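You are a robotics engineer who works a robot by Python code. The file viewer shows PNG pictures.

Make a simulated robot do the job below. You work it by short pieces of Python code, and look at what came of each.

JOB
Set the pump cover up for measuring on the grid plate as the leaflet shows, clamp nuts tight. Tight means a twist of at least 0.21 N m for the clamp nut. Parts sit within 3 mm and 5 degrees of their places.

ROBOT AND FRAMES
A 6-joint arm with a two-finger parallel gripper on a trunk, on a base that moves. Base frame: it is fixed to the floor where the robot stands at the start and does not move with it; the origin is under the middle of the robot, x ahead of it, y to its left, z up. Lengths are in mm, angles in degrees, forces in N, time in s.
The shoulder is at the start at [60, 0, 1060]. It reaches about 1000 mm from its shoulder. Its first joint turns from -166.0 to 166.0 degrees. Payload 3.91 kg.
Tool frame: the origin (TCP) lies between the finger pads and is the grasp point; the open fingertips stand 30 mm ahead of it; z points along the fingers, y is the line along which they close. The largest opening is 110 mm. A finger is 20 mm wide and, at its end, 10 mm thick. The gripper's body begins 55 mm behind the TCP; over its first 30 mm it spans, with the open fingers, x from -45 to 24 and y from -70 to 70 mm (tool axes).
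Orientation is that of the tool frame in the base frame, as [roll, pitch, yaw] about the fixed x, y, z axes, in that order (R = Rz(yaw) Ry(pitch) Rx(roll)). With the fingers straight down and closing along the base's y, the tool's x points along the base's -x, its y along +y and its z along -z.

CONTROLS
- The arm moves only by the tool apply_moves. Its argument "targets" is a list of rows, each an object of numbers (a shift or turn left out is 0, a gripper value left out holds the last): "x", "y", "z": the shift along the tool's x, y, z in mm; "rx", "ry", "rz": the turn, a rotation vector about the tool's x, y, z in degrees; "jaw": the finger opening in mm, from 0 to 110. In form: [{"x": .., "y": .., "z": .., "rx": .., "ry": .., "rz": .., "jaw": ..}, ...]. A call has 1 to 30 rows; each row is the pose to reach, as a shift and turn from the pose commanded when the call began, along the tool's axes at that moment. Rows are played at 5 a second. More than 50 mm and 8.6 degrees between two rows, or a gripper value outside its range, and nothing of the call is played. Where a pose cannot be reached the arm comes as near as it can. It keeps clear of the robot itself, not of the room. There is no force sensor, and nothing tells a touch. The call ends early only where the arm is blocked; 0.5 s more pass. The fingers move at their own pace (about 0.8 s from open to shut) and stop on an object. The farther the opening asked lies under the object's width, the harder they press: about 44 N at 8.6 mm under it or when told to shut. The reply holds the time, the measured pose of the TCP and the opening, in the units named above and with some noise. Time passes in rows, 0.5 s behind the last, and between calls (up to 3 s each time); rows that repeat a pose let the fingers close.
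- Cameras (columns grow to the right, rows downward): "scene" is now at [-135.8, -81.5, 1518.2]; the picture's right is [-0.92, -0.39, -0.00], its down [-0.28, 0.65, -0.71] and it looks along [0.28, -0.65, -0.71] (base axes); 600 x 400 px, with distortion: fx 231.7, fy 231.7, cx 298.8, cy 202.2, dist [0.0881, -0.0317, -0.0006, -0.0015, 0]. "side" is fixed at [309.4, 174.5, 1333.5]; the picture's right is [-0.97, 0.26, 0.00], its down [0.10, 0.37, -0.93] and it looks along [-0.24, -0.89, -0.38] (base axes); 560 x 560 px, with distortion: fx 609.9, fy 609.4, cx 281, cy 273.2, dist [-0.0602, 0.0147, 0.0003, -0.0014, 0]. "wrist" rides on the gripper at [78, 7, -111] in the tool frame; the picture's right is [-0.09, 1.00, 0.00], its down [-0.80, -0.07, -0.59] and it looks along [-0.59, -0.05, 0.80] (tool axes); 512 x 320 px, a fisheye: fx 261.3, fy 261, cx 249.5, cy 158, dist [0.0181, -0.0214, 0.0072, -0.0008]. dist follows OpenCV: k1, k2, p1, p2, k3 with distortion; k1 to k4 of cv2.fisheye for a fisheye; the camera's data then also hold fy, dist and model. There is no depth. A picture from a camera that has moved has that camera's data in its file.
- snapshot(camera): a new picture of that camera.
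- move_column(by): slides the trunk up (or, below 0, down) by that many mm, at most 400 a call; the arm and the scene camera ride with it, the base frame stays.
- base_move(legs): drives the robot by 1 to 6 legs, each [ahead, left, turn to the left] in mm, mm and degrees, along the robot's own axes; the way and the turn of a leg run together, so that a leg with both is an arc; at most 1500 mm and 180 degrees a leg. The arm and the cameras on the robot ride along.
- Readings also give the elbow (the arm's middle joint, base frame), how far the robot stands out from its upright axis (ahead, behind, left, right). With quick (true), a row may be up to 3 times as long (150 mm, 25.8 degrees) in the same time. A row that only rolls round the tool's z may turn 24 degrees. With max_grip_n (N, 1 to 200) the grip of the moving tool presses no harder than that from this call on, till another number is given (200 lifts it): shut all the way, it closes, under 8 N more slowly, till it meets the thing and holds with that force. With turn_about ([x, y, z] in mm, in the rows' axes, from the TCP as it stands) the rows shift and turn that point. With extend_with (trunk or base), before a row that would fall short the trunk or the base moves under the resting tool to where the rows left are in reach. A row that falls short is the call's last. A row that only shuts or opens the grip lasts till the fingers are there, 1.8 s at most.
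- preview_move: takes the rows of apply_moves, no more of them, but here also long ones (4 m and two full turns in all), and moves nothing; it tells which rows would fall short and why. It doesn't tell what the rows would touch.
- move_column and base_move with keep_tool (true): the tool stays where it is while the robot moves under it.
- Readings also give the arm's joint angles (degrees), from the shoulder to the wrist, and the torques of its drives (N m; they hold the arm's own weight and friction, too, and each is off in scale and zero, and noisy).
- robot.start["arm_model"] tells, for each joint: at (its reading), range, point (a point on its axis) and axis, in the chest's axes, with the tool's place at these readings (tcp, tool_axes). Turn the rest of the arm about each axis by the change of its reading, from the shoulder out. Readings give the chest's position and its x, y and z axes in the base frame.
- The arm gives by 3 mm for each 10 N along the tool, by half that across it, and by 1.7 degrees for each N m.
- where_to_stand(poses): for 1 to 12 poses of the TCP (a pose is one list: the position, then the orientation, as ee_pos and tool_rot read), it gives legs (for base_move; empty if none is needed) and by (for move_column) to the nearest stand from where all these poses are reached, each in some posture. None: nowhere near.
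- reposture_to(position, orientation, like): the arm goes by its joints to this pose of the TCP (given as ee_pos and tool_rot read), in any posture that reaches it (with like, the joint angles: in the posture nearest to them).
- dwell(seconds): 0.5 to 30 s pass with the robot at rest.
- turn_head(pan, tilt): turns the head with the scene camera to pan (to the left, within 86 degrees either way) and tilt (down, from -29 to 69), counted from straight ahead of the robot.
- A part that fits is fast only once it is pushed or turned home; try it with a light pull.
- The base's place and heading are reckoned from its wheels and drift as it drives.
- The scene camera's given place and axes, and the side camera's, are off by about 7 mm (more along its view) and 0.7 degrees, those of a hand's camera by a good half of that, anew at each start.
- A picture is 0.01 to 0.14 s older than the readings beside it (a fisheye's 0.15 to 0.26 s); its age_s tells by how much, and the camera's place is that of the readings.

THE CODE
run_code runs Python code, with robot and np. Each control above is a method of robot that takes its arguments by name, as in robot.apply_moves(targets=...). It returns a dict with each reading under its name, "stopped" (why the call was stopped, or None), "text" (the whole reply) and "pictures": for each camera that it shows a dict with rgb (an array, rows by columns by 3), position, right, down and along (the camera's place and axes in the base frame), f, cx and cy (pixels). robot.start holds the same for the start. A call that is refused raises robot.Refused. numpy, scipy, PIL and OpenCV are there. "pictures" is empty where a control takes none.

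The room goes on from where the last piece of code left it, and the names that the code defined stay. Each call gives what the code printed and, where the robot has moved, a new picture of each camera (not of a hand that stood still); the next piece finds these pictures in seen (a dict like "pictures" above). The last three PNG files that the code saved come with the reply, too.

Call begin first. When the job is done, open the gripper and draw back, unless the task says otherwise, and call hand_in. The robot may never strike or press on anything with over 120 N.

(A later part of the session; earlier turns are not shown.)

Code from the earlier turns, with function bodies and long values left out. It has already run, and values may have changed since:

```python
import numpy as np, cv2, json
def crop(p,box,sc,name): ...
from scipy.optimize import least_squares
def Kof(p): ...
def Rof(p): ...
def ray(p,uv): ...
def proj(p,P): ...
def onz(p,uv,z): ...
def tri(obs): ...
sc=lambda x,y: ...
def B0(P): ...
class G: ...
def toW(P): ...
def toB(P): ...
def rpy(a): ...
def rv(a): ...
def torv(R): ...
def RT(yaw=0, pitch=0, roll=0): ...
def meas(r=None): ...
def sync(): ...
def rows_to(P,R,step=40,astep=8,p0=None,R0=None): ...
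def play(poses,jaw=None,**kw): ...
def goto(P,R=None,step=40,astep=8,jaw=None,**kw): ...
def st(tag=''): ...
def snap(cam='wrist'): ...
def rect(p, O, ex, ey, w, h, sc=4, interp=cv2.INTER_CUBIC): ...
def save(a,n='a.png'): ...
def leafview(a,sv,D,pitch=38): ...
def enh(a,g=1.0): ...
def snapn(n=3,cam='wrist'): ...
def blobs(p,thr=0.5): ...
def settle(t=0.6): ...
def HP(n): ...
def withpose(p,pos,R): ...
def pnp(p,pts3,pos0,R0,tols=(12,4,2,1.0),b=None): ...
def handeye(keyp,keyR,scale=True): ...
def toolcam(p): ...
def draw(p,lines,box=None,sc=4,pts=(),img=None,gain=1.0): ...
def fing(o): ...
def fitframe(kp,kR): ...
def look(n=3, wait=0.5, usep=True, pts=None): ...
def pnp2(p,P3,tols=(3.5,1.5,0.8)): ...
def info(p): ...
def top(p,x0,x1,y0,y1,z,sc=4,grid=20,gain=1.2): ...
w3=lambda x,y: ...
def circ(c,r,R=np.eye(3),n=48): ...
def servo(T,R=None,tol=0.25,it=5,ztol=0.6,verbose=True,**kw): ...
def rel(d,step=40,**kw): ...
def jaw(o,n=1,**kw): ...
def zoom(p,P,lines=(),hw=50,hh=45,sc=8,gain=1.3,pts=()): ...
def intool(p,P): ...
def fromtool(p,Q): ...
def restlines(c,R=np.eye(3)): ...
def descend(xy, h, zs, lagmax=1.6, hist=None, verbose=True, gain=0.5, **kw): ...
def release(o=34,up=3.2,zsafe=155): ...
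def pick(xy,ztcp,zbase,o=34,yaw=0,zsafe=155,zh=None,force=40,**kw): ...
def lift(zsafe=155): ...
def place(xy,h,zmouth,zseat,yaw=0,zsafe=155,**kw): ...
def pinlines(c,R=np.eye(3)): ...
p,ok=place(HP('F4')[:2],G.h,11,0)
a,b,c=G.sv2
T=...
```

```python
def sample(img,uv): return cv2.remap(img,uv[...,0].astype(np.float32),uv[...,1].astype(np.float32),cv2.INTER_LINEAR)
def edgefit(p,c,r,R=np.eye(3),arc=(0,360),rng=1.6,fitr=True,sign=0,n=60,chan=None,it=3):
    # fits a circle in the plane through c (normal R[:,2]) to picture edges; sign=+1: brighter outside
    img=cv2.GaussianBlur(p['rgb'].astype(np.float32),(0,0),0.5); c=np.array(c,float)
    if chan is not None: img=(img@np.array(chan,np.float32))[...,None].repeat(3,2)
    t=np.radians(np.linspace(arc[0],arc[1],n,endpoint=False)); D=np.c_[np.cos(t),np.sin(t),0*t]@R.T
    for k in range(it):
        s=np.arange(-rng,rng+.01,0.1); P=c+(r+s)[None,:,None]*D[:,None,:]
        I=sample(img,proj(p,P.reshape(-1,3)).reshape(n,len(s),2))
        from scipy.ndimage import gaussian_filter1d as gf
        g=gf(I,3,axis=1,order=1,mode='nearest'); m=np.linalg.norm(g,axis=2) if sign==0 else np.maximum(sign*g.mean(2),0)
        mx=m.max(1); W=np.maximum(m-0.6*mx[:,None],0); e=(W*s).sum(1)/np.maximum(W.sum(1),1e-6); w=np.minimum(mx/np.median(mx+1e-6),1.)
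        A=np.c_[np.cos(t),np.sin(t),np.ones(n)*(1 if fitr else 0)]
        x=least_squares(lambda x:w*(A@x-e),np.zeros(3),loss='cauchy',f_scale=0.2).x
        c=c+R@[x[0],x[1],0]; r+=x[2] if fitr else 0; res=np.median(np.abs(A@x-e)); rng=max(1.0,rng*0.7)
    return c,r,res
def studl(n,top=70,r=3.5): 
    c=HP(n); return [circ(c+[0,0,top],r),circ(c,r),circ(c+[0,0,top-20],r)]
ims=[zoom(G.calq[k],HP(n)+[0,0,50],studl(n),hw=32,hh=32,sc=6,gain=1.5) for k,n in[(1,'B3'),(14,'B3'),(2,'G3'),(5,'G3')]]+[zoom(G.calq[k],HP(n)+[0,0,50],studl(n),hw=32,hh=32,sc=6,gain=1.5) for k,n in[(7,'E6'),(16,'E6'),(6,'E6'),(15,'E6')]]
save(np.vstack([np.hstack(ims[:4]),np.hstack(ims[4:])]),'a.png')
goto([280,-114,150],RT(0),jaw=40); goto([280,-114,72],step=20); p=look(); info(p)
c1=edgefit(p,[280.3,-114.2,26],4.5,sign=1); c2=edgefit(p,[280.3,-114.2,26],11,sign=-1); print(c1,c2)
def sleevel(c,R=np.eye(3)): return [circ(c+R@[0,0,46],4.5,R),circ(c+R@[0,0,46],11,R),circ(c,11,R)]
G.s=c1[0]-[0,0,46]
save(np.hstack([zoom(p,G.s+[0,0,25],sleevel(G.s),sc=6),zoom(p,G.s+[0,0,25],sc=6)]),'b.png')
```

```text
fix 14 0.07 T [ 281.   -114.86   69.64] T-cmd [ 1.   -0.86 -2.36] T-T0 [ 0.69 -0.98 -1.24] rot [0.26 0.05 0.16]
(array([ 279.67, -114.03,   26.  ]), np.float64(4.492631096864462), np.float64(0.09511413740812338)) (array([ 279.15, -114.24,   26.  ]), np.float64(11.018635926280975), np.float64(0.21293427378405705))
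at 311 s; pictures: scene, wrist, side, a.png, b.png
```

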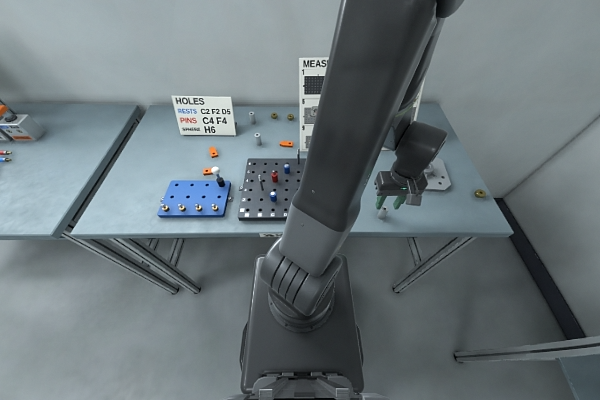

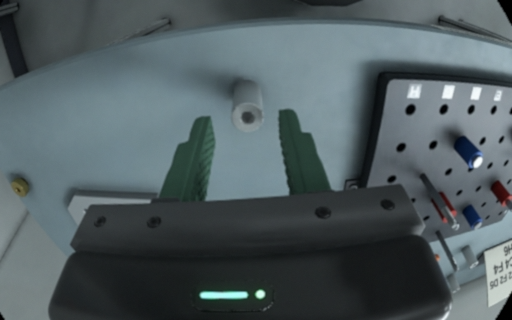

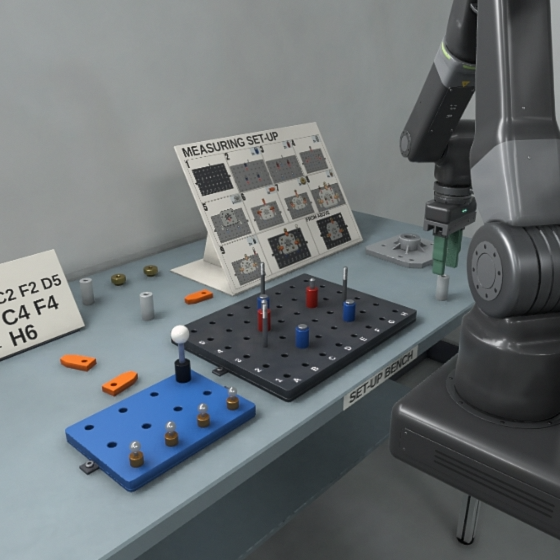

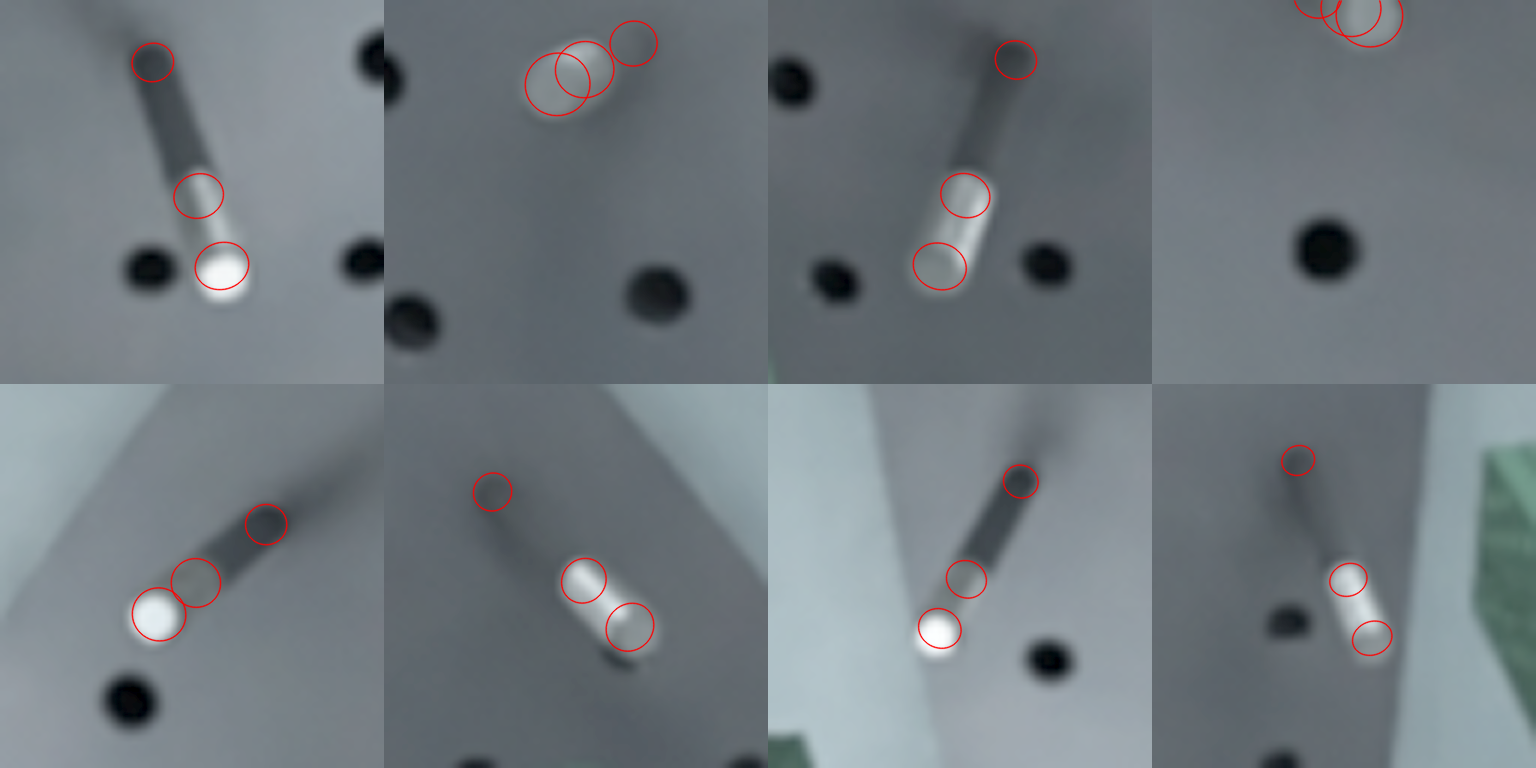

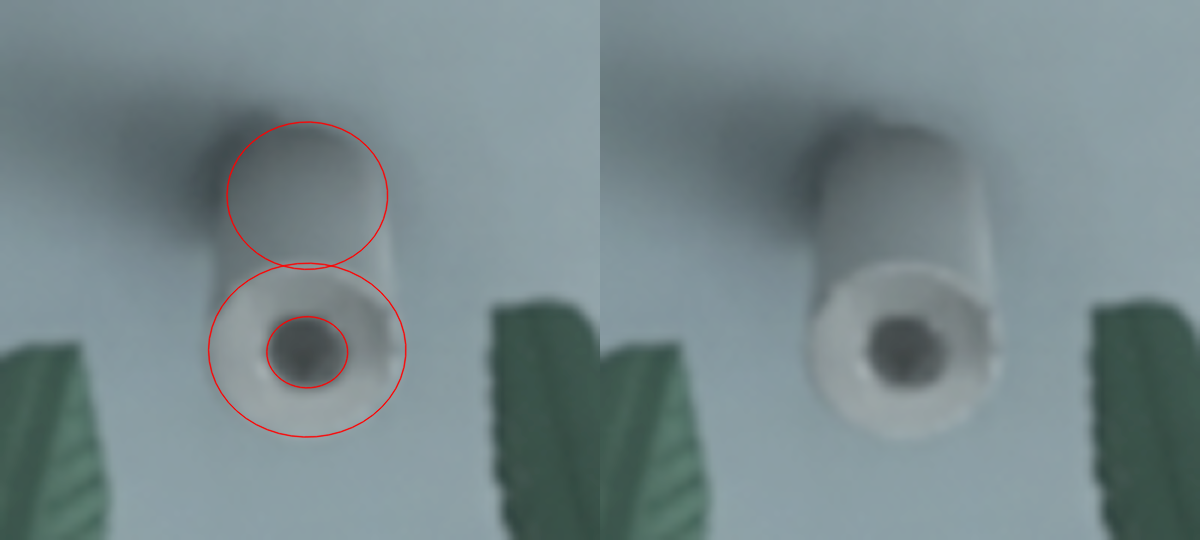

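```python
def grab(xy,ztcp,zbase,force=40,**kw):
    xy=np.array(xy,float); p=look(2,**kw); off=p['T']-G.cp
    goto(np.r_[xy,ztcp+8]-off,step=10); p=look(2,**kw); off=0.4*off+0.6*(p['T']-G.cp)
    goto(np.r_[xy,ztcp]-off,step=4); p=look(2,**kw); G.pre=p; print('at',p['fix'],p['T']-np.r_[xy,ztcp])
    jaw(0,max_grip_n=force); p=look(**kw); G.grasp=p; G.h=intool(p,np.r_[xy,zbase]); print('held',G.last['opening'],'fix',p['fix'],'h',G.h)
    return p
p=grab([279.6,-114.1],30,-20)
print(edgefit(p,[279.6,-114.1,26],4.5,sign=1))
lift(); p=look(4); c=fromtool(p,G.h); e=edgefit(p,c+[0,0,46],4.5,sign=1); print(e,intool(p,e[0]))
save(np.hstack([zoom(p,c+[0,0,25],sleevel(c),sc=7),zoom(p,c+[0,0,25],sc=7)]),'b.png')
```

```text
at 7 [-0.73  0.1   0.9 ]
held 21.0 fix 6 h [ 0.69 -1.06 50.55]
(array([ 277.76, -114.09,   26.  ]), np.float64(4.555682525059656), np.float64(0.08428132243276584))
(array([ 278.36, -115.32,  150.36]), np.float64(4.314619486019456), np.float64(0.07683311328207333)) [0.82 0.25 4.55]
at 320 s; pictures: scene, wrist, side, b.png
```

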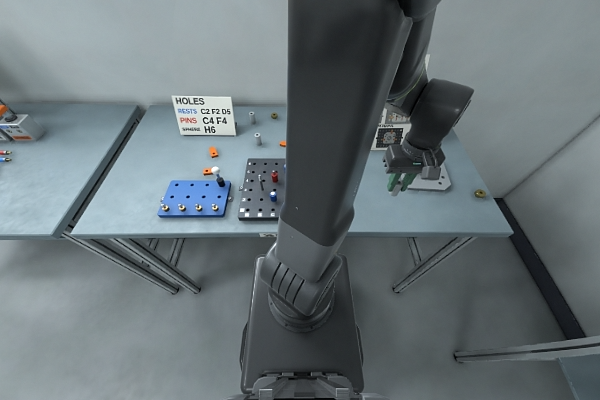

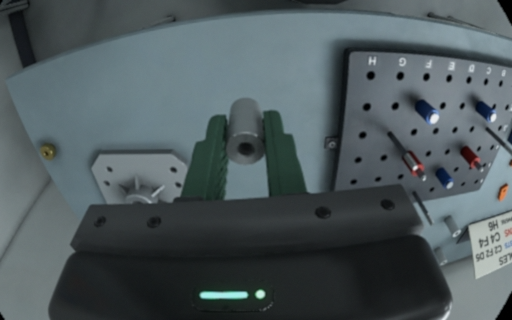

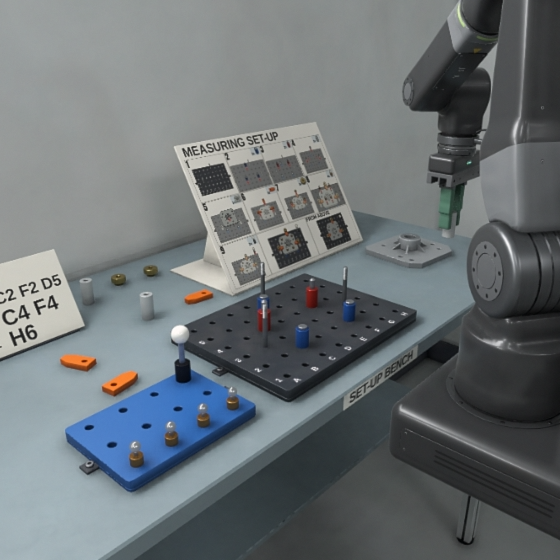

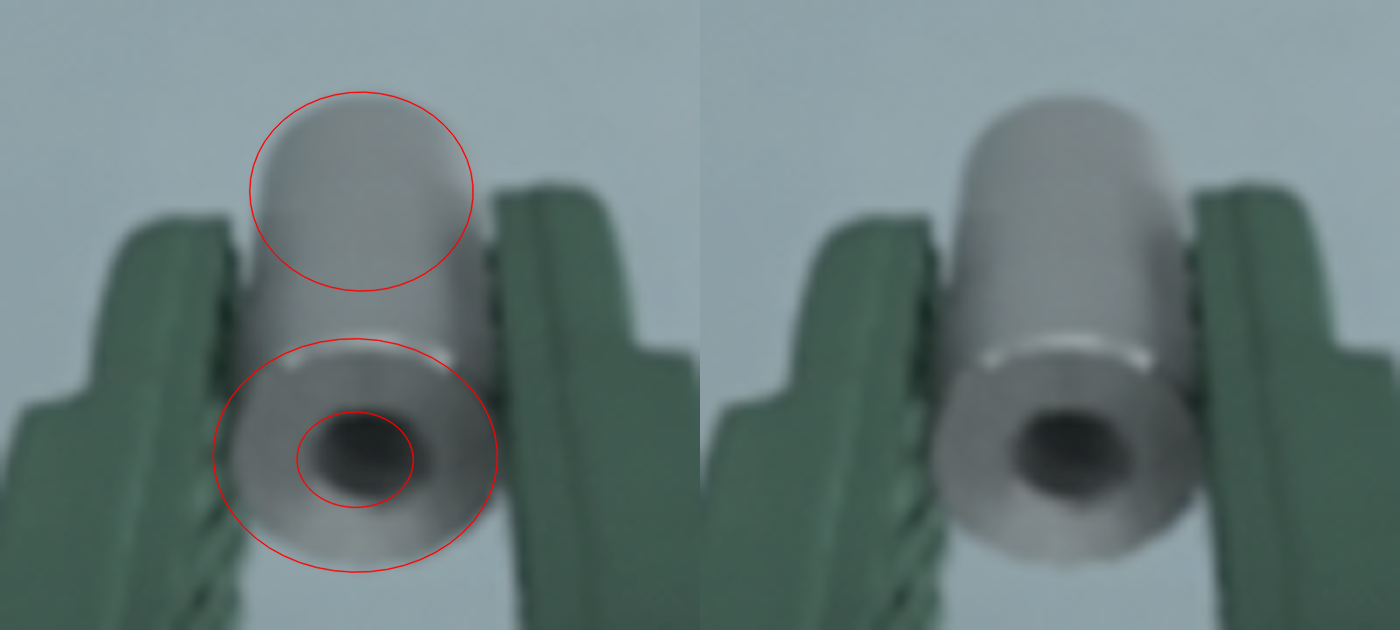

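```python
def onstud(n,h,zseat,yaw=0,zsafe=160,ztop=72,**kw):
    xy=HP(n)[:2]; R=RT(yaw); d=R@h
    goto(np.r_[xy,0]-d*[1,1,0]+[0,0,zsafe],R); goto(np.r_[xy,ztop+18]-d,step=20); goto(np.r_[xy,ztop+10]-d,step=4)
    zs=[ztop+7,ztop+4.5,ztop+2.5,ztop+1,ztop-0.5,ztop-2,ztop-4,ztop-6.5]+list(np.arange(ztop-10,zseat+2.5,-5 if zseat<10 else -3))+[zseat+2]
    p,ok=descend(xy,h,zs,lagmax=2.0,**kw)
    if not ok: return p,False
    p,ok=descend(xy,h,zseat+np.array([0.5,-1,-2.5,-4]),lagmax=1.3,**kw)
    return p,abs(fromtool(p,h)[2]-zseat)<1.2
G.h=np.array([0.55,0.05,50.55])
p,ok=onstud('G3',G.h,0); print(ok)
c=fromtool(p,G.h); save(np.hstack([zoom(p,c+[0,0,25],sleevel(c),sc=6),zoom(snapn(3,'side'),c+[0,0,25],hw=40,hh=45,sc=6)]),'b.png')
```

```text
z 79.0 true 79.17 exy [ 0.25 -0.35] lag 0.17 fix 27 tq -11.1 -10.0 -0.49 -0.01 0.04
 z 76.5 true 76.67 exy [-0.57  0.17] lag 0.17 fix 27 tq -11.7 -9.8 -0.55 -0.01 0.03
 z 74.5 true 74.53 exy [-0.45 -0.69] lag 0.03 fix 26 tq -11.8 -9.9 -0.47 -0.02 0.04
 z 73.0 true 73.08 exy [-0.3  -0.17] lag 0.08 fix 26 tq -11.8 -9.5 -0.50 0.03 0.03
 z 71.5 true 71.48 exy [-0.17  0.36] lag -0.02 fix 26 tq -12.0 -10.2 -0.45 0.03 0.07
 z 70.0 true 70.09 exy [-0.05 -0.25] lag 0.09 fix 26 tq -11.8 -9.8 -0.46 0.00 0.05
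 z 68.0 true 67.74 exy [0.04 0.31] lag -0.26 fix 25 tq -12.1 -9.4 -0.47 -0.03 0.04
 z 65.5 true 65.19 exy [0.14 0.79] lag -0.31 fix 25 tq -11.8 -9.7 -0.54 -0.05 0.01
 z 62.0 true 61.70 exy [0.32 0.29] lag -0.30 fix 25 tq -12.2 -9.6 -0.42 -0.04 0.00
 z 57.0 true 57.24 exy [ 0.45 -0.15] lag 0.24 fix 25 tq -12.3 -9.3 -0.41 -0.03 0.00
 z 52.0 true 51.69 exy [-0.36 -0.36] lag -0.31 fix 25 tq -12.4 -8.7 -0.39 0.12 0.03
 z 47.0 true 47.08 exy [-0.2  -0.04] lag 0.08 fix 25 tq -12.0 -8.5 -0.44 -0.02 0.00
 z 42.0 true 42.00 exy [-0.4  -0.34] lag -0.00 fix 26 tq -12.5 -7.8 -0.14 0.22 -0.09
 z 37.0 true 37.10 exy [-0.24  0.07] lag 0.10 fix 27 tq -13.1 -8.8 -0.46 -0.04 -0.06
 z 32.0 true 32.03 exy [-0.06  0.46] lag 0.03 fix 23 tq -13.1 -8.1 -0.45 -0.05 0.07
 z 27.0 true 26.48 exy [ 0.2  -0.32] lag -0.52 fix 23 tq -12.9 -8.0 -0.38 -0.02 -0.02
 z 22.0 true 21.95 exy [0.34 0.19] lag -0.05 fix 23 tq -13.3 -8.1 -0.41 -0.04 0.00
 z 17.0 true 16.94 exy [0.45 0.57] lag -0.06 fix 21 tq -13.9 -8.1 -0.44 -0.04 -0.01
 z 12.0 true 11.96 exy [ 0.08 -0.06] lag -0.04 fix 21 tq -13.2 -7.3 -0.42 -0.03 0.06
 z 7.0 true 7.40 exy [ 0.22 -0.39] lag 0.40 fix 22 tq -14.0 -7.3 -0.38 -0.01 0.04
 z 2.0 true 1.73 exy [ 0.16 -0.4 ] lag -0.27 fix 21 tq -13.6 -6.0 -0.41 0.11 0.05
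 z 0.5 true 0.45 exy [ 0.45 -0.07] lag -0.05 fix 21 tq -13.4 -6.3 -0.21 0.15 -0.04
 z -1.0 true 0.42 exy [ 0.5  -0.09] lag 1.42 fix 21 tq -13.1 -6.7 -0.24 -0.20 -0.05
True
at 348 s; pictures: scene, wrist, side, b.png
```

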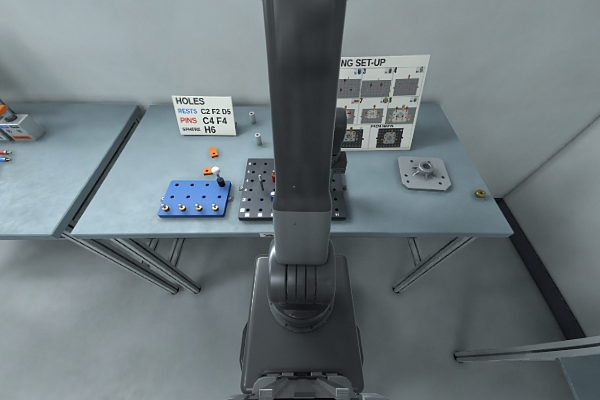

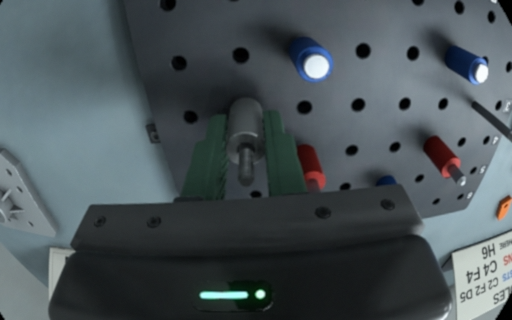

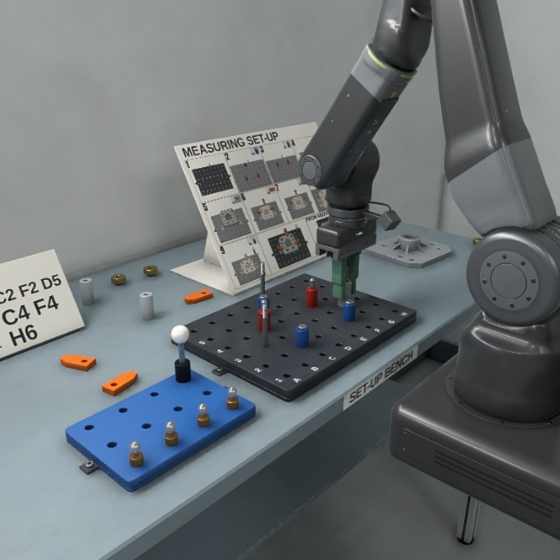

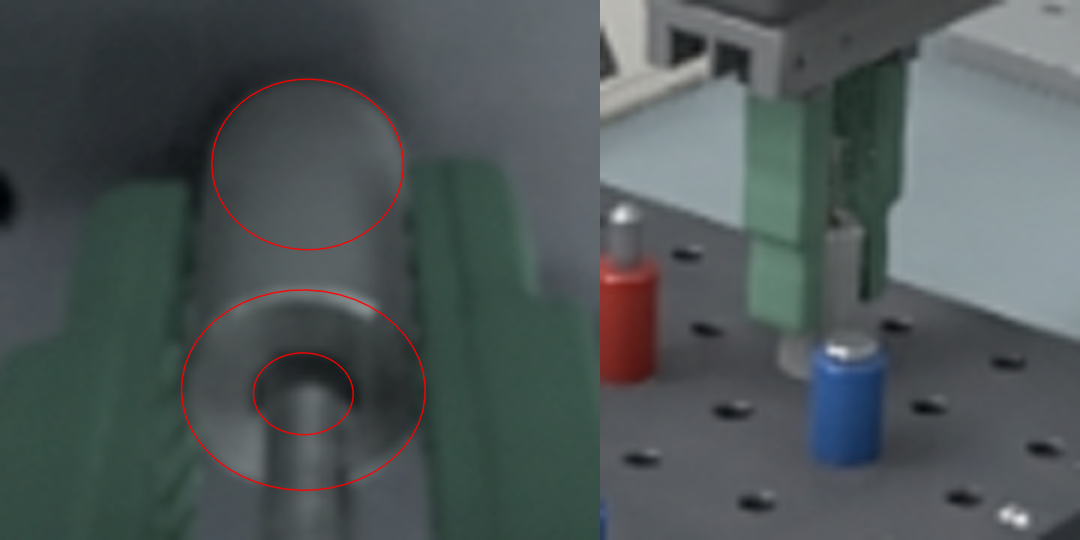

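```python
release(o=36,up=1.2,zsafe=170); G.sv3=[]
for P,R in [([-120,200,170],RT(0)),([-160,330,190],RT(0)),([-140,300,190],RT(-50))]:
    goto(P,R,jaw=110); p=look(); info(p); st(); G.sv3.append(p)
for i,p in enumerate(G.sv3): save(draw(p,[],(0,0,512,210),3),'abc'[i]+'.png')
```

```text
fix 0 0 T [-120.05  199.13  172.03] T-cmd [-0.05 -0.87  2.03] T-T0 [ 0.  0. -0.] rot [0.13 0.02 0.15]
 tcp [-119.48  198.51  172.51] err [ 0.52 -1.49  2.51] rot err [0.14 0.06 0.17] open 110.2 q [-21.1, 40.1, 0.0, 68.9, 0.0, 70.8, 21.4]
fix 0 0 T [-160.61  328.98  191.21] T-cmd [-0.61 -1.02  1.21] T-T0 [-0.  0.  0.] rot [ 0.17 -0.01  0.16]
 tcp [-160.72  327.83  191.17] err [-0.72 -2.17  1.17] rot err [0.14 0.06 0.17] open 110.2 q [-20.3, 58.3, 0.0, 32.2, 0.0, 89.3, 20.6]
fix 8 0.11 T [-139.78  300.28  190.23] T-cmd [0.22 0.28 0.23] T-T0 [ 0.7  -0.06  0.12] rot [-0.17  0.08  0.12]
 tcp [-140.57  299.94  190.27] err [-0.57 -0.06  0.27] rot err [-0.17  0.05  0.07] open 110.2 q [-19.4, 53.0, 0.0, 42.5, 0.2, 84.6, 69.9]
at 359 s; pictures: scene, wrist, side, a.png, b.png, c.png
```

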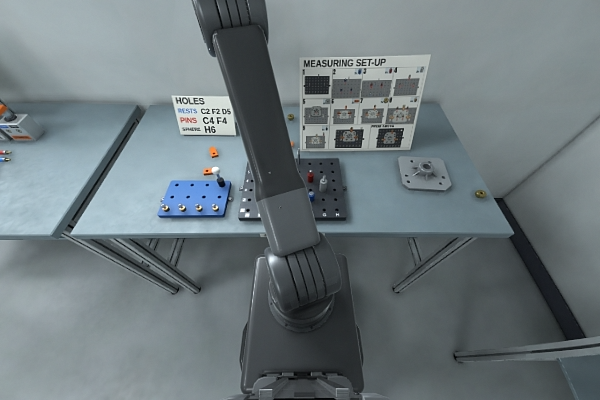

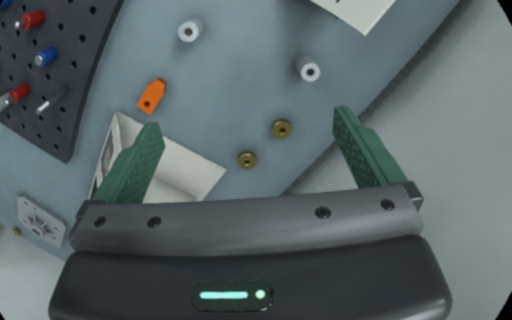

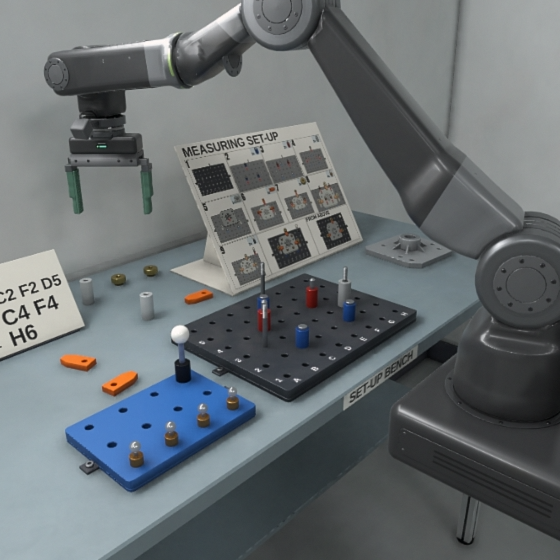

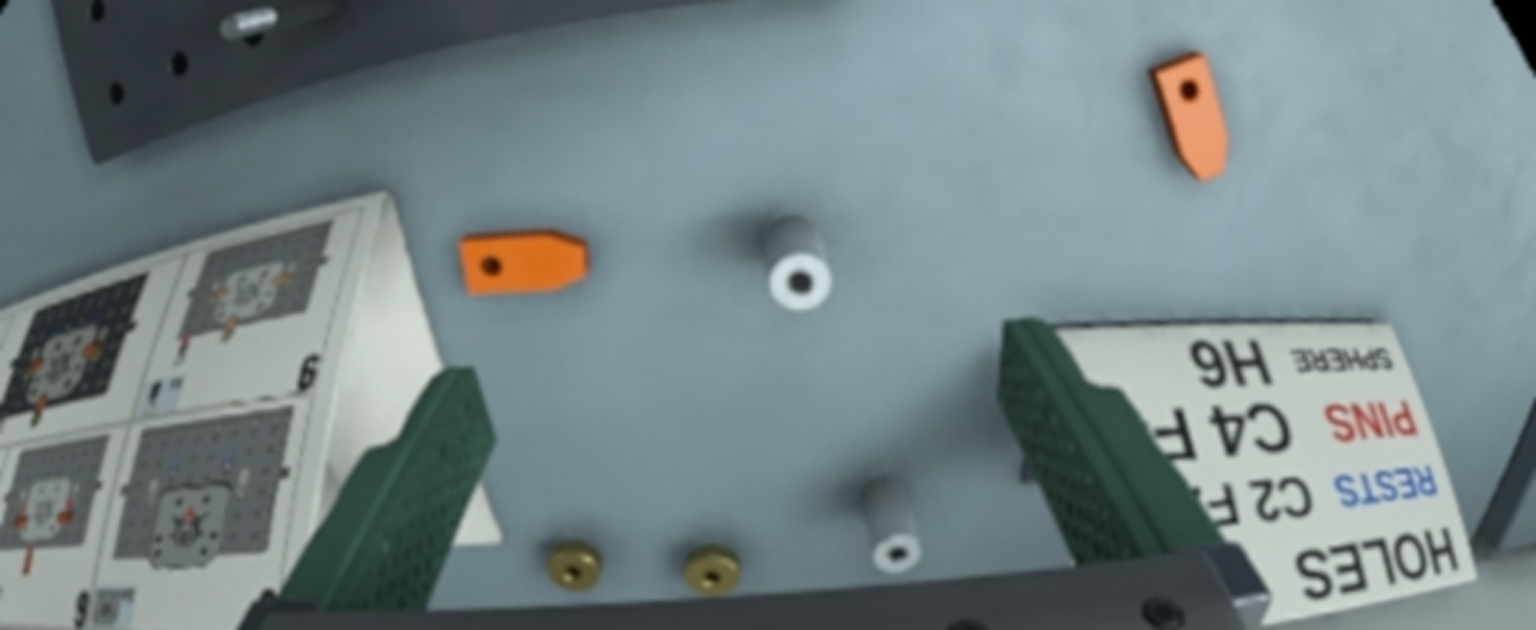

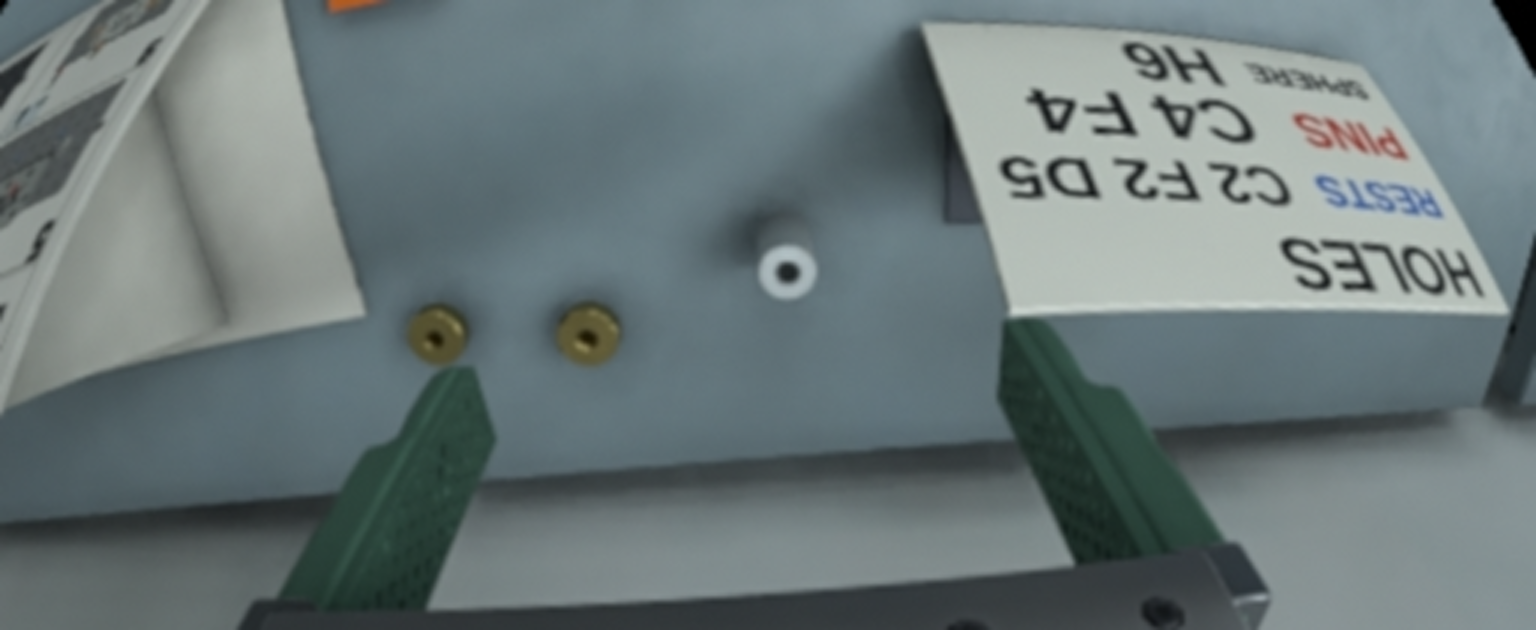

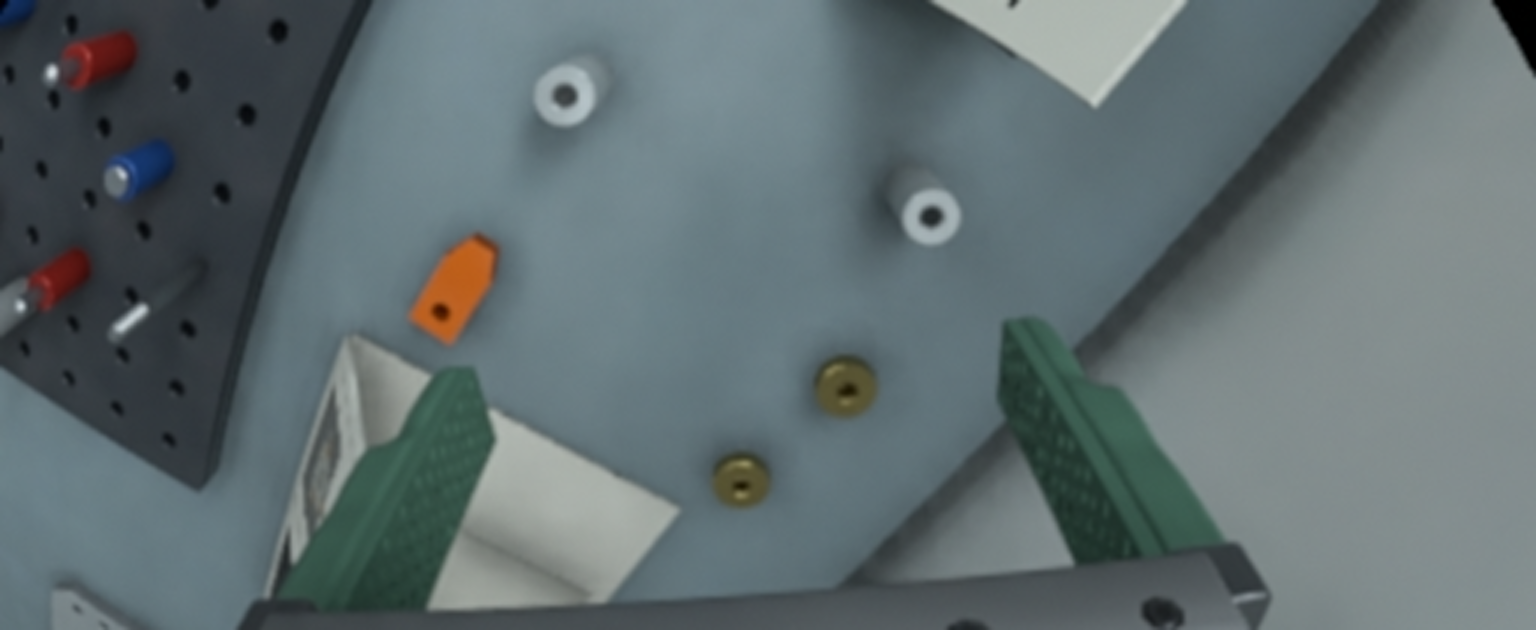

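```python
a,b,c=G.sv3
T={'sl1':[(a,800,282),(c,565,95)],'sl2':[(a,898,553),(b,787,271),(c,931,216)],'nut1':[(a,711,576),(b,587,339),(c,847,391)],'nut2':[(a,573,572),(b,434,339),(c,741,486)],
'clamp3':[(a,491,265),(c,441,311)],'cardTR':[(b,1009,316),(c,1096,105)],'leafBL':[(a,387,192),(c,352,336)],'standBack':[(a,500,542),(b,365,316),(c,680,510)]}
for k,o in T.items(): print(k,*tri([(p,w3(x,y)) for p,x,y in o]))
print(onz(b,[w3(922,23)],-18),onz(a,[w3(1189,90)],-10))
print(toW([204.7,-986.12,1124.69]),toW([122.61,-867.86,858.02]),toW([-154.37,-1231.24,1123.97]))
```

```text
sl1 [-138.51  226.83   26.07] [0.03, 0.03]
sl2 [-175.35  360.22   25.55] [0.18, 0.26, 0.1]
nut1 [-85.45 395.6   -5.68] [0.01, 0.09, 0.09]
nut2 [-14.63 385.3   -3.64] [0.26, 0.19, 0.15]
clamp3 [-15.14 219.97 -10.29] [0.16, 0.14]
cardTR [-236.91  346.43  103.26] [0.3, 0.33]
leafBL [ 26.73 182.88 -18.49] [0.56, 0.47]
standBack [ 25.9  374.17 -18.22] [0.06, 0.06, 0.09]
[[-236.95  272.97  -18.  ]] [[-302.05  162.99  -10.  ]]
[ 11.7  334.63 247.29] [ 18.5  191.01 -19.47] [446.14 351.22 246.9 ]
at 359 s; pictures: none, as the robot has not moved
```

```python
def picksleeve(xy,yaw=0,zsafe=165):
    goto(np.r_[xy,190],RT(yaw),jaw=40); goto(np.r_[xy,72],step=20); p=look(); info(p)
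    c1=edgefit(p,np.r_[xy,26],4.5,sign=1); print('sleeve',c1)
    p=grab(c1[0][:2],30,-20); lift(zsafe); p=look(4); c=fromtool(p,G.h*[1,0,1]); e=edgefit(p,c+[0,0,46],4.5,sign=1); t=intool(p,e[0]); print('top in hand',t,e[1:])
    G.h=np.array([t[0]-0.25,0.05,G.h[2]]); c=fromtool(p,G.h)
    save(np.hstack([zoom(p,c+[0,0,25],sleevel(c),sc=6),zoom(p,c+[0,0,25],sc=6)]),'b.png')
picksleeve([-138.5,226.8])
```

```text
fix 0 0 T [-138.24  227.22   72.35] T-cmd [0.26 0.42 0.35] T-T0 [ 0.  0. -0.] rot [0.19 0.06 0.02]
sleeve (array([-138.29,  226.41,   26.  ]), np.float64(4.389945982727844), np.float64(0.09311270356045379))
at 0 [-0.43 -0.2  -0.32]
held 20.8 fix 0 h [-0.5  -0.48 49.85]
top in hand [-1.17 -0.04  3.85] (np.float64(4.8487725650201), np.float64(0.0486606243759868))
at 372 s; pictures: scene, wrist, side, b.png
```

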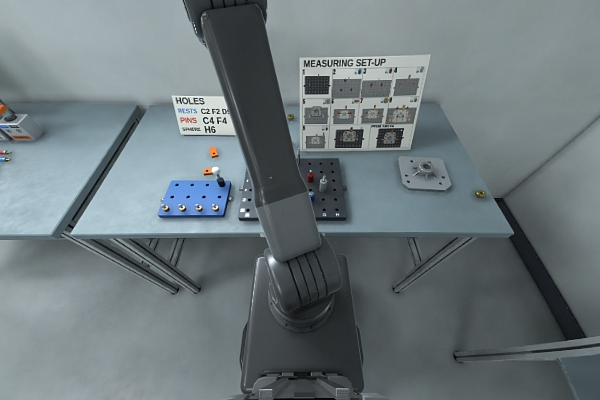

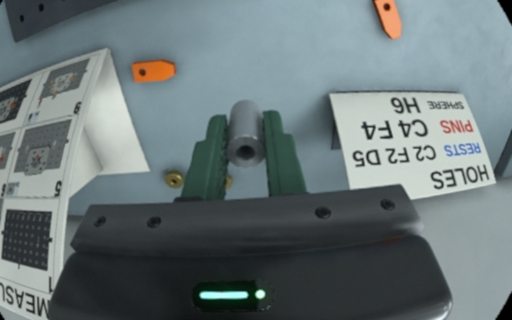

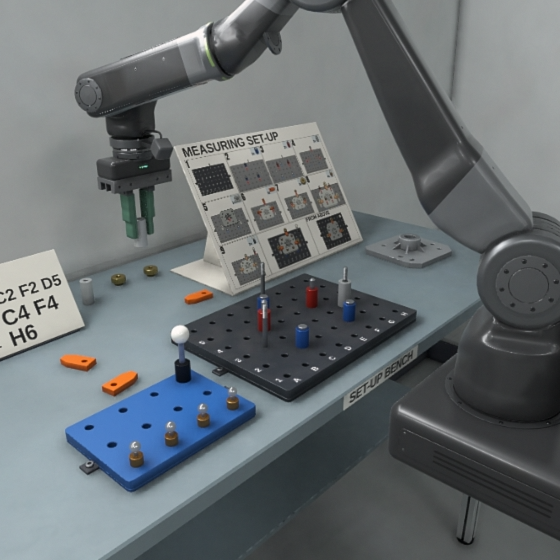

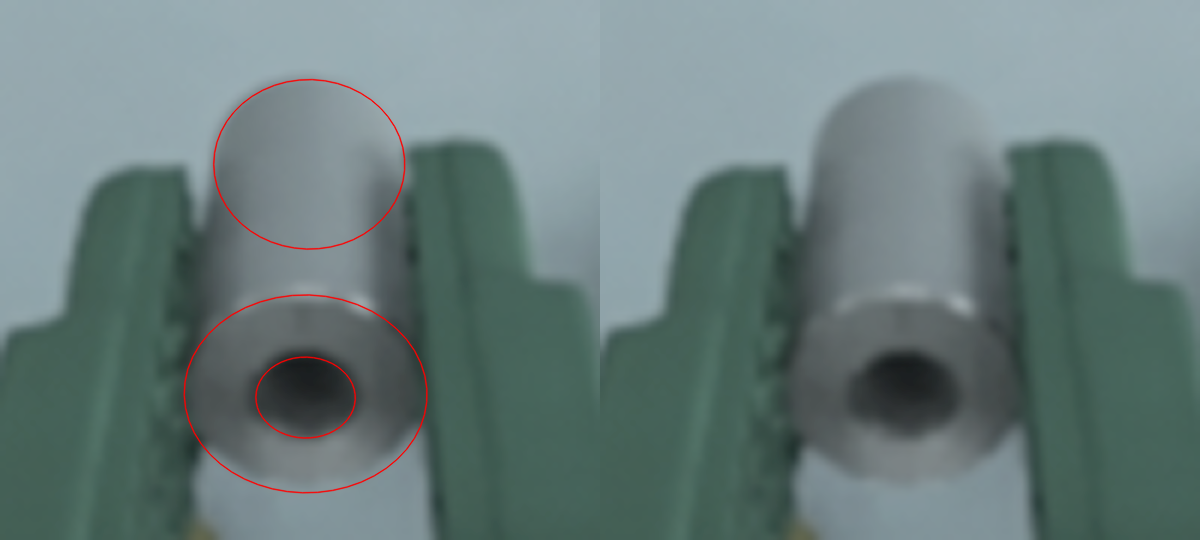

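```python
G.h[0]=-0.8
import io,contextlib
def quiet(f,*a,keep=4,**k):
    b=io.StringIO()
    try:
        with contextlib.redirect_stdout(b): r=f(*a,**k)
    except Exception:
        print(b.getvalue()); raise
    L=b.getvalue().splitlines(); print('\n'.join(L[-keep:])); return r
p,ok=quiet(onstud,'B3',G.h,0,keep=19); print(ok)
if ok:
    release(o=36,up=1.2,zsafe=190); goto([-150,250,190],RT(90))
    goto([-175.3,360.2,190],RT(90),jaw=40); goto([-175.3,360.2,110],step=20); st()
```

```text
z 70.0 true 69.38 exy [0.02 0.5 ] lag -0.62 fix 34 tq -12.8 -9.7 -0.45 0.01 0.04
 z 68.0 true 67.86 exy [0.48 0.05] lag -0.14 fix 36 tq -12.4 -9.2 -0.46 0.07 0.07
 z 65.5 true 65.37 exy [-0.04  0.43] lag -0.13 fix 36 tq -12.6 -9.7 -0.48 0.02 0.03
 z 62.0 true 61.86 exy [-0.44  0.1 ] lag -0.14 fix 34 tq -12.4 -9.6 -0.44 0.09 -0.07
 z 57.0 true 56.74 exy [-0.51  0.17] lag -0.26 fix 34 tq -12.7 -9.2 -0.43 -0.07 0.00
 z 52.0 true 52.23 exy [-0.02 -0.18] lag 0.23 fix 35 tq -12.7 -9.6 -0.48 0.00 0.04
 z 47.0 true 47.24 exy [ 0.   -0.16] lag 0.24 fix 35 tq -13.2 -8.8 -0.43 -0.07 -0.01
 z 42.0 true 42.06 exy [-0.54  0.5 ] lag 0.06 fix 35 tq -13.7 -9.3 -0.42 -0.05 0.04
 z 37.0 true 36.64 exy [-0.24  0.29] lag -0.36 fix 31 tq -13.7 -8.5 -0.38 0.00 0.01
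 z 32.0 true 32.06 exy [ 0.12 -0.03] lag 0.06 fix 26 tq -13.4 -8.3 -0.40 0.07 0.02
 z 27.0 true 26.92 exy [ 0.44 -0.11] lag -0.08 fix 27 tq -13.8 -6.4 -0.35 0.37 0.03
 z 22.0 true 21.29 exy [ 0.07 -0.14] lag -0.71 fix 28 tq -13.6 -7.3 -0.27 0.17 0.05
 z 17.0 true 16.53 exy [ 0.37 -0.14] lag -0.47 fix 27 tq -14.3 -6.4 -0.18 0.30 -0.02
 z 12.0 true 11.49 exy [-0.07 -0.1 ] lag -0.51 fix 25 tq -14.4 -6.5 -0.25 0.06 0.05
 z 7.0 true 6.33 exy [-0.25  0.42] lag -0.67 fix 26 tq -14.8 -7.4 -0.36 -0.03 0.07
 z 2.0 true 1.57 exy [-0.27  0.07] lag -0.43 fix 23 tq -14.8 -6.7 -0.24 0.15 0.02
 z 0.5 true 0.71 exy [ 0.29 -0.09] lag 0.21 fix 23 tq -13.8 -6.4 -0.32 0.30 0.02
 z -1.0 true -0.21 exy [ 0.1  -0.15] lag 0.79 fix 20 tq -13.5 -5.4 -0.08 0.21 -0.03
 z -2.5 true -0.22 exy [ 0.1  -0.16] lag 2.28 fix 21 tq -12.0 -4.6 0.08 0.11 0.04
True
 tcp [-173.62  359.53  112.39] err [ 1.68 -0.67  2.39] rot err [-0.06 -0.14 -0.03] open 39.7 q [-20.4, 67.6, 0.0, 26.5, -0.1, 85.9, -69.1]
at 411 s; pictures: scene, wrist, side
```

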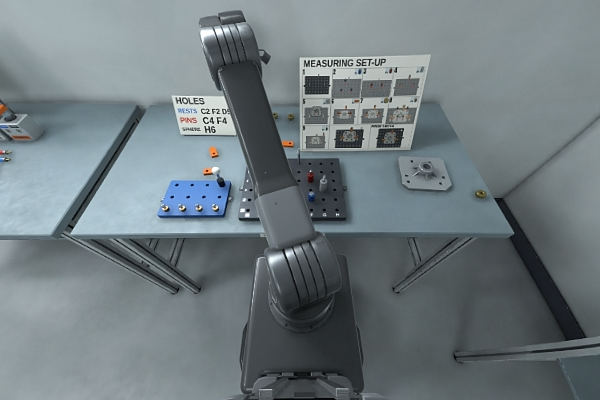

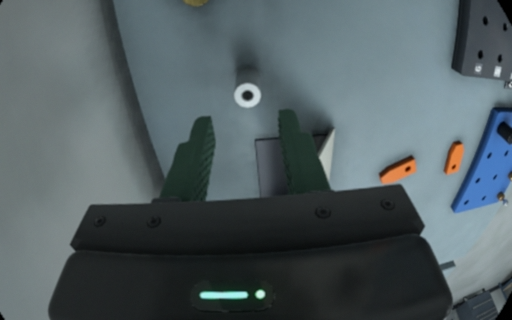

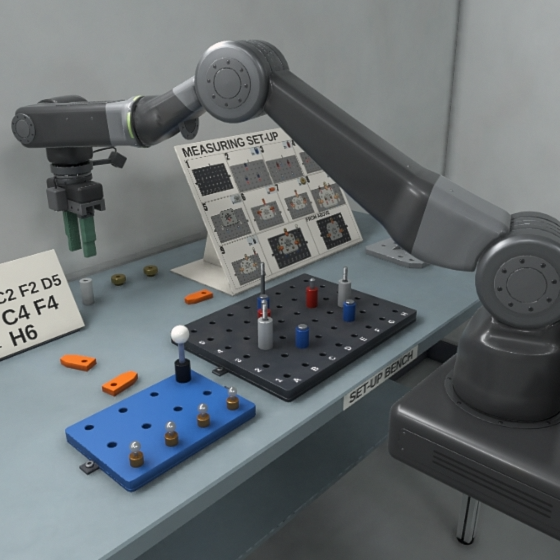

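```python
goto([-175.3,360.2,72],step=10); p=look(); info(p)
c1=edgefit(p,[-175.3,360.2,26],4.5,sign=1); print('sleeve',c1)
p=grab(c1[0][:2],31,-20); ps=snapn(3,'side'); save(zoom(ps,[-175,360,60],hw=90,hh=80,sc=4),'a.png')
lift(150); goto([-140,220,170]); p=look(4); c=fromtool(p,G.h*[1,0,1]); e=edgefit(p,c+[0,0,46],4.5,sign=1); t=intool(p,e[0]); print('top in hand',t,e[1:])
G.h=np.array([t[0]+0.1,0.05,G.h[2]]); c=fromtool(p,G.h)
save(np.hstack([zoom(p,c+[0,0,25],sleevel(c),sc=6),zoom(p,c+[0,0,25],sc=6)]),'b.png')
```

```text
fix 0 0 T [-174.86  360.07   72.16] T-cmd [ 0.44 -0.13  0.16] T-T0 [ 0.  0. -0.] rot [ 0.02 -0.11  0.01]
sleeve (array([-175.94,  361.12,   26.  ]), np.float64(4.54242665304038), np.float64(0.024144560716226164))
at 0 [-0.22  0.01  1.05]
held 20.6 fix 0 h [ 0.01  0.16 52.06]
top in hand [-0.05 -0.12  6.06] (np.float64(4.802266093807453), np.float64(0.03163782573417637))
at 423 s; pictures: scene, wrist, side, a.png, b.png
```

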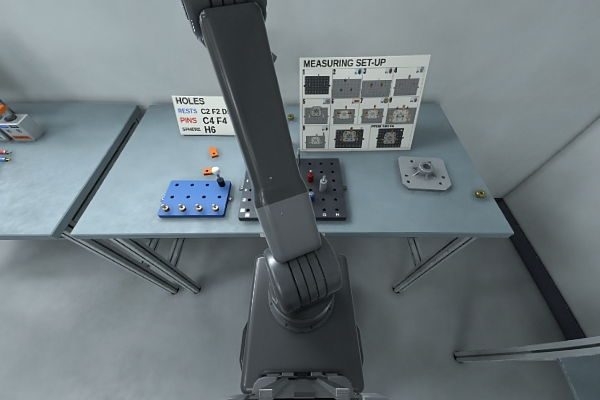

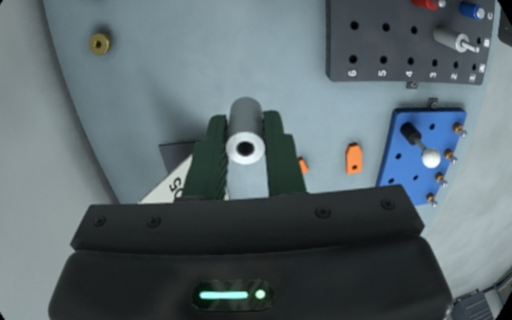

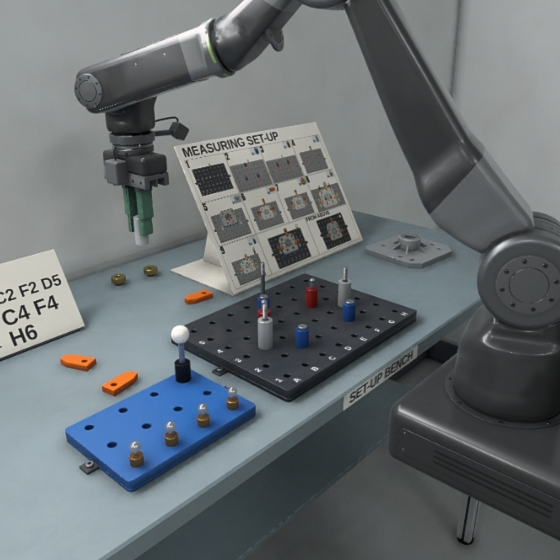

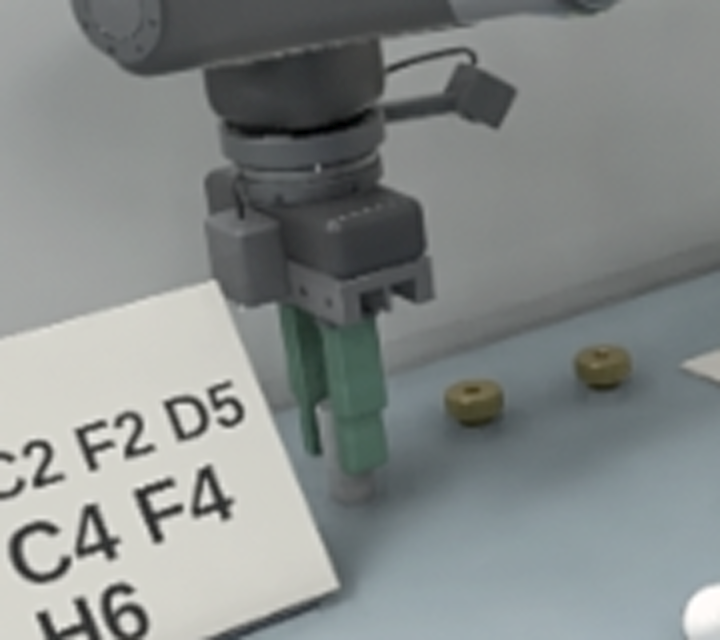

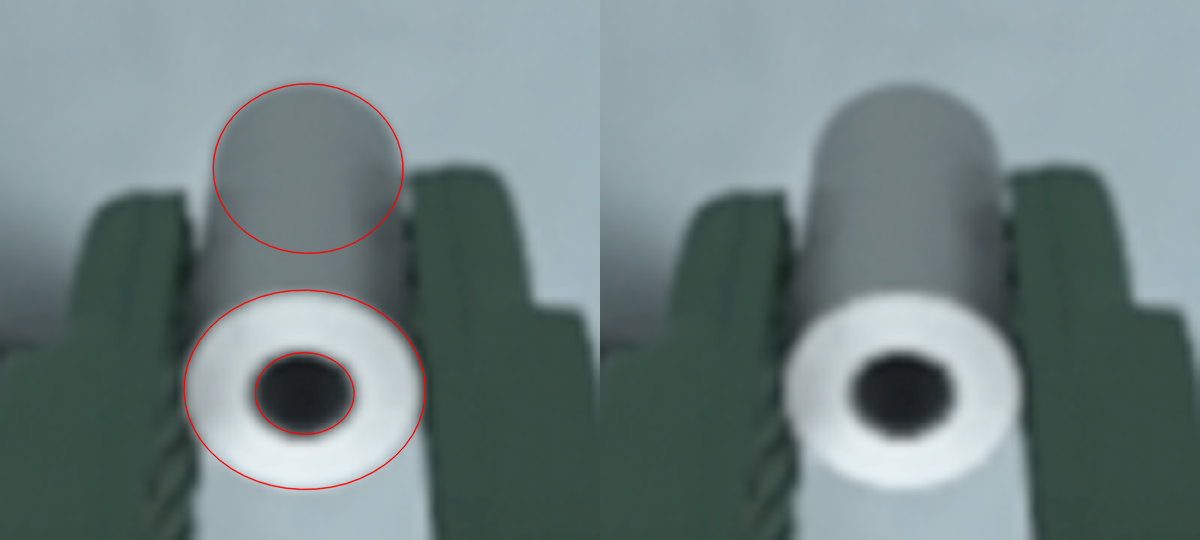

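```python
goto([-120,110,170],RT(0))
p,ok=quiet(onstud,'E6',G.h,0,keep=20); print(ok)
if ok:
    release(o=36,up=1.2,zsafe=170); goto([20,-40,170],jaw=110); p=look(); info(p); save(draw(p,[],(0,0,512,210),3),'a.png')
```

```text
z 71.5 true 71.00 exy [-0.47  0.1 ] lag -0.50 fix 16 tq -17.6 -10.8 -0.53 0.00 0.01
 z 70.0 true 70.22 exy [0.44 0.1 ] lag 0.22 fix 16 tq -17.4 -10.9 -0.52 -0.01 0.05
 z 68.0 true 67.60 exy [0.26 0.24] lag -0.40 fix 16 tq -17.3 -10.4 -0.56 0.00 0.02
 z 65.5 true 65.68 exy [0.09 0.31] lag 0.18 fix 16 tq -17.7 -10.6 -0.46 0.00 0.00
 z 62.0 true 62.01 exy [-0.11  0.22] lag 0.01 fix 16 tq -17.9 -10.4 -0.52 0.01 0.00
 z 57.0 true 57.26 exy [-0.06  0.25] lag 0.26 fix 16 tq -17.6 -8.3 -0.38 0.60 0.03
 z 52.0 true 51.46 exy [0.07 0.3 ] lag -0.54 fix 16 tq -17.3 -8.4 -0.37 0.56 0.02
 z 47.0 true 47.46 exy [-0.11  0.36] lag 0.46 fix 16 tq -17.3 -7.9 -0.28 0.59 0.07
 z 42.0 true 42.65 exy [-0.06  0.33] lag 0.65 fix 16 tq -17.1 -7.9 -0.26 0.55 -0.04
 z 37.0 true 37.00 exy [-0.09  0.3 ] lag -0.00 fix 16 tq -18.1 -7.5 -0.31 0.56 0.02
 z 32.0 true 32.93 exy [-0.06  0.32] lag 0.93 fix 16 tq -16.8 -5.3 -0.06 1.03 0.02
 z 27.0 true 27.77 exy [-0.05  0.33] lag 0.77 fix 16 tq -16.9 -4.8 -0.13 1.10 0.02
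 z 22.0 true 22.60 exy [-0.08  0.36] lag 0.60 fix 16 tq -16.7 -4.5 -0.08 1.22 0.07
 z 17.0 true 17.56 exy [-0.1   0.35] lag 0.56 fix 16 tq -17.0 -4.3 -0.06 1.13 0.01
 z 12.0 true 12.97 exy [-0.09  0.37] lag 0.97 fix 16 tq -16.9 -4.3 -0.04 1.12 0.05
 z 7.0 true 7.65 exy [0.21 0.31] lag 0.65 fix 16 tq -17.6 -4.2 -0.20 1.12 0.03
 z 2.0 true 2.91 exy [0.27 0.45] lag 0.91 fix 16 tq -16.7 -2.5 -0.12 1.47 0.07
 z 0.5 true 1.40 exy [0.02 0.43] lag 0.90 fix 16 tq -16.1 -2.6 0.03 1.44 0.02
 z -1.0 true 0.01 exy [-0.03  0.41] lag 1.01 fix 16 tq -16.2 -2.1 0.10 1.42 -0.04
 z -2.5 true -0.73 exy [-0.02  0.43] lag 1.77 fix 16 tq -14.4 -1.4 0.29 1.39 0.04
True
fix 38 0.12 T [ 20.1  -39.28 171.65] T-cmd [0.1  0.72 1.65] T-T0 [-0.16  0.16  0.81] rot [ 0.32 -0.07  0.05]
at 461 s; pictures: scene, wrist, side, a.png
```

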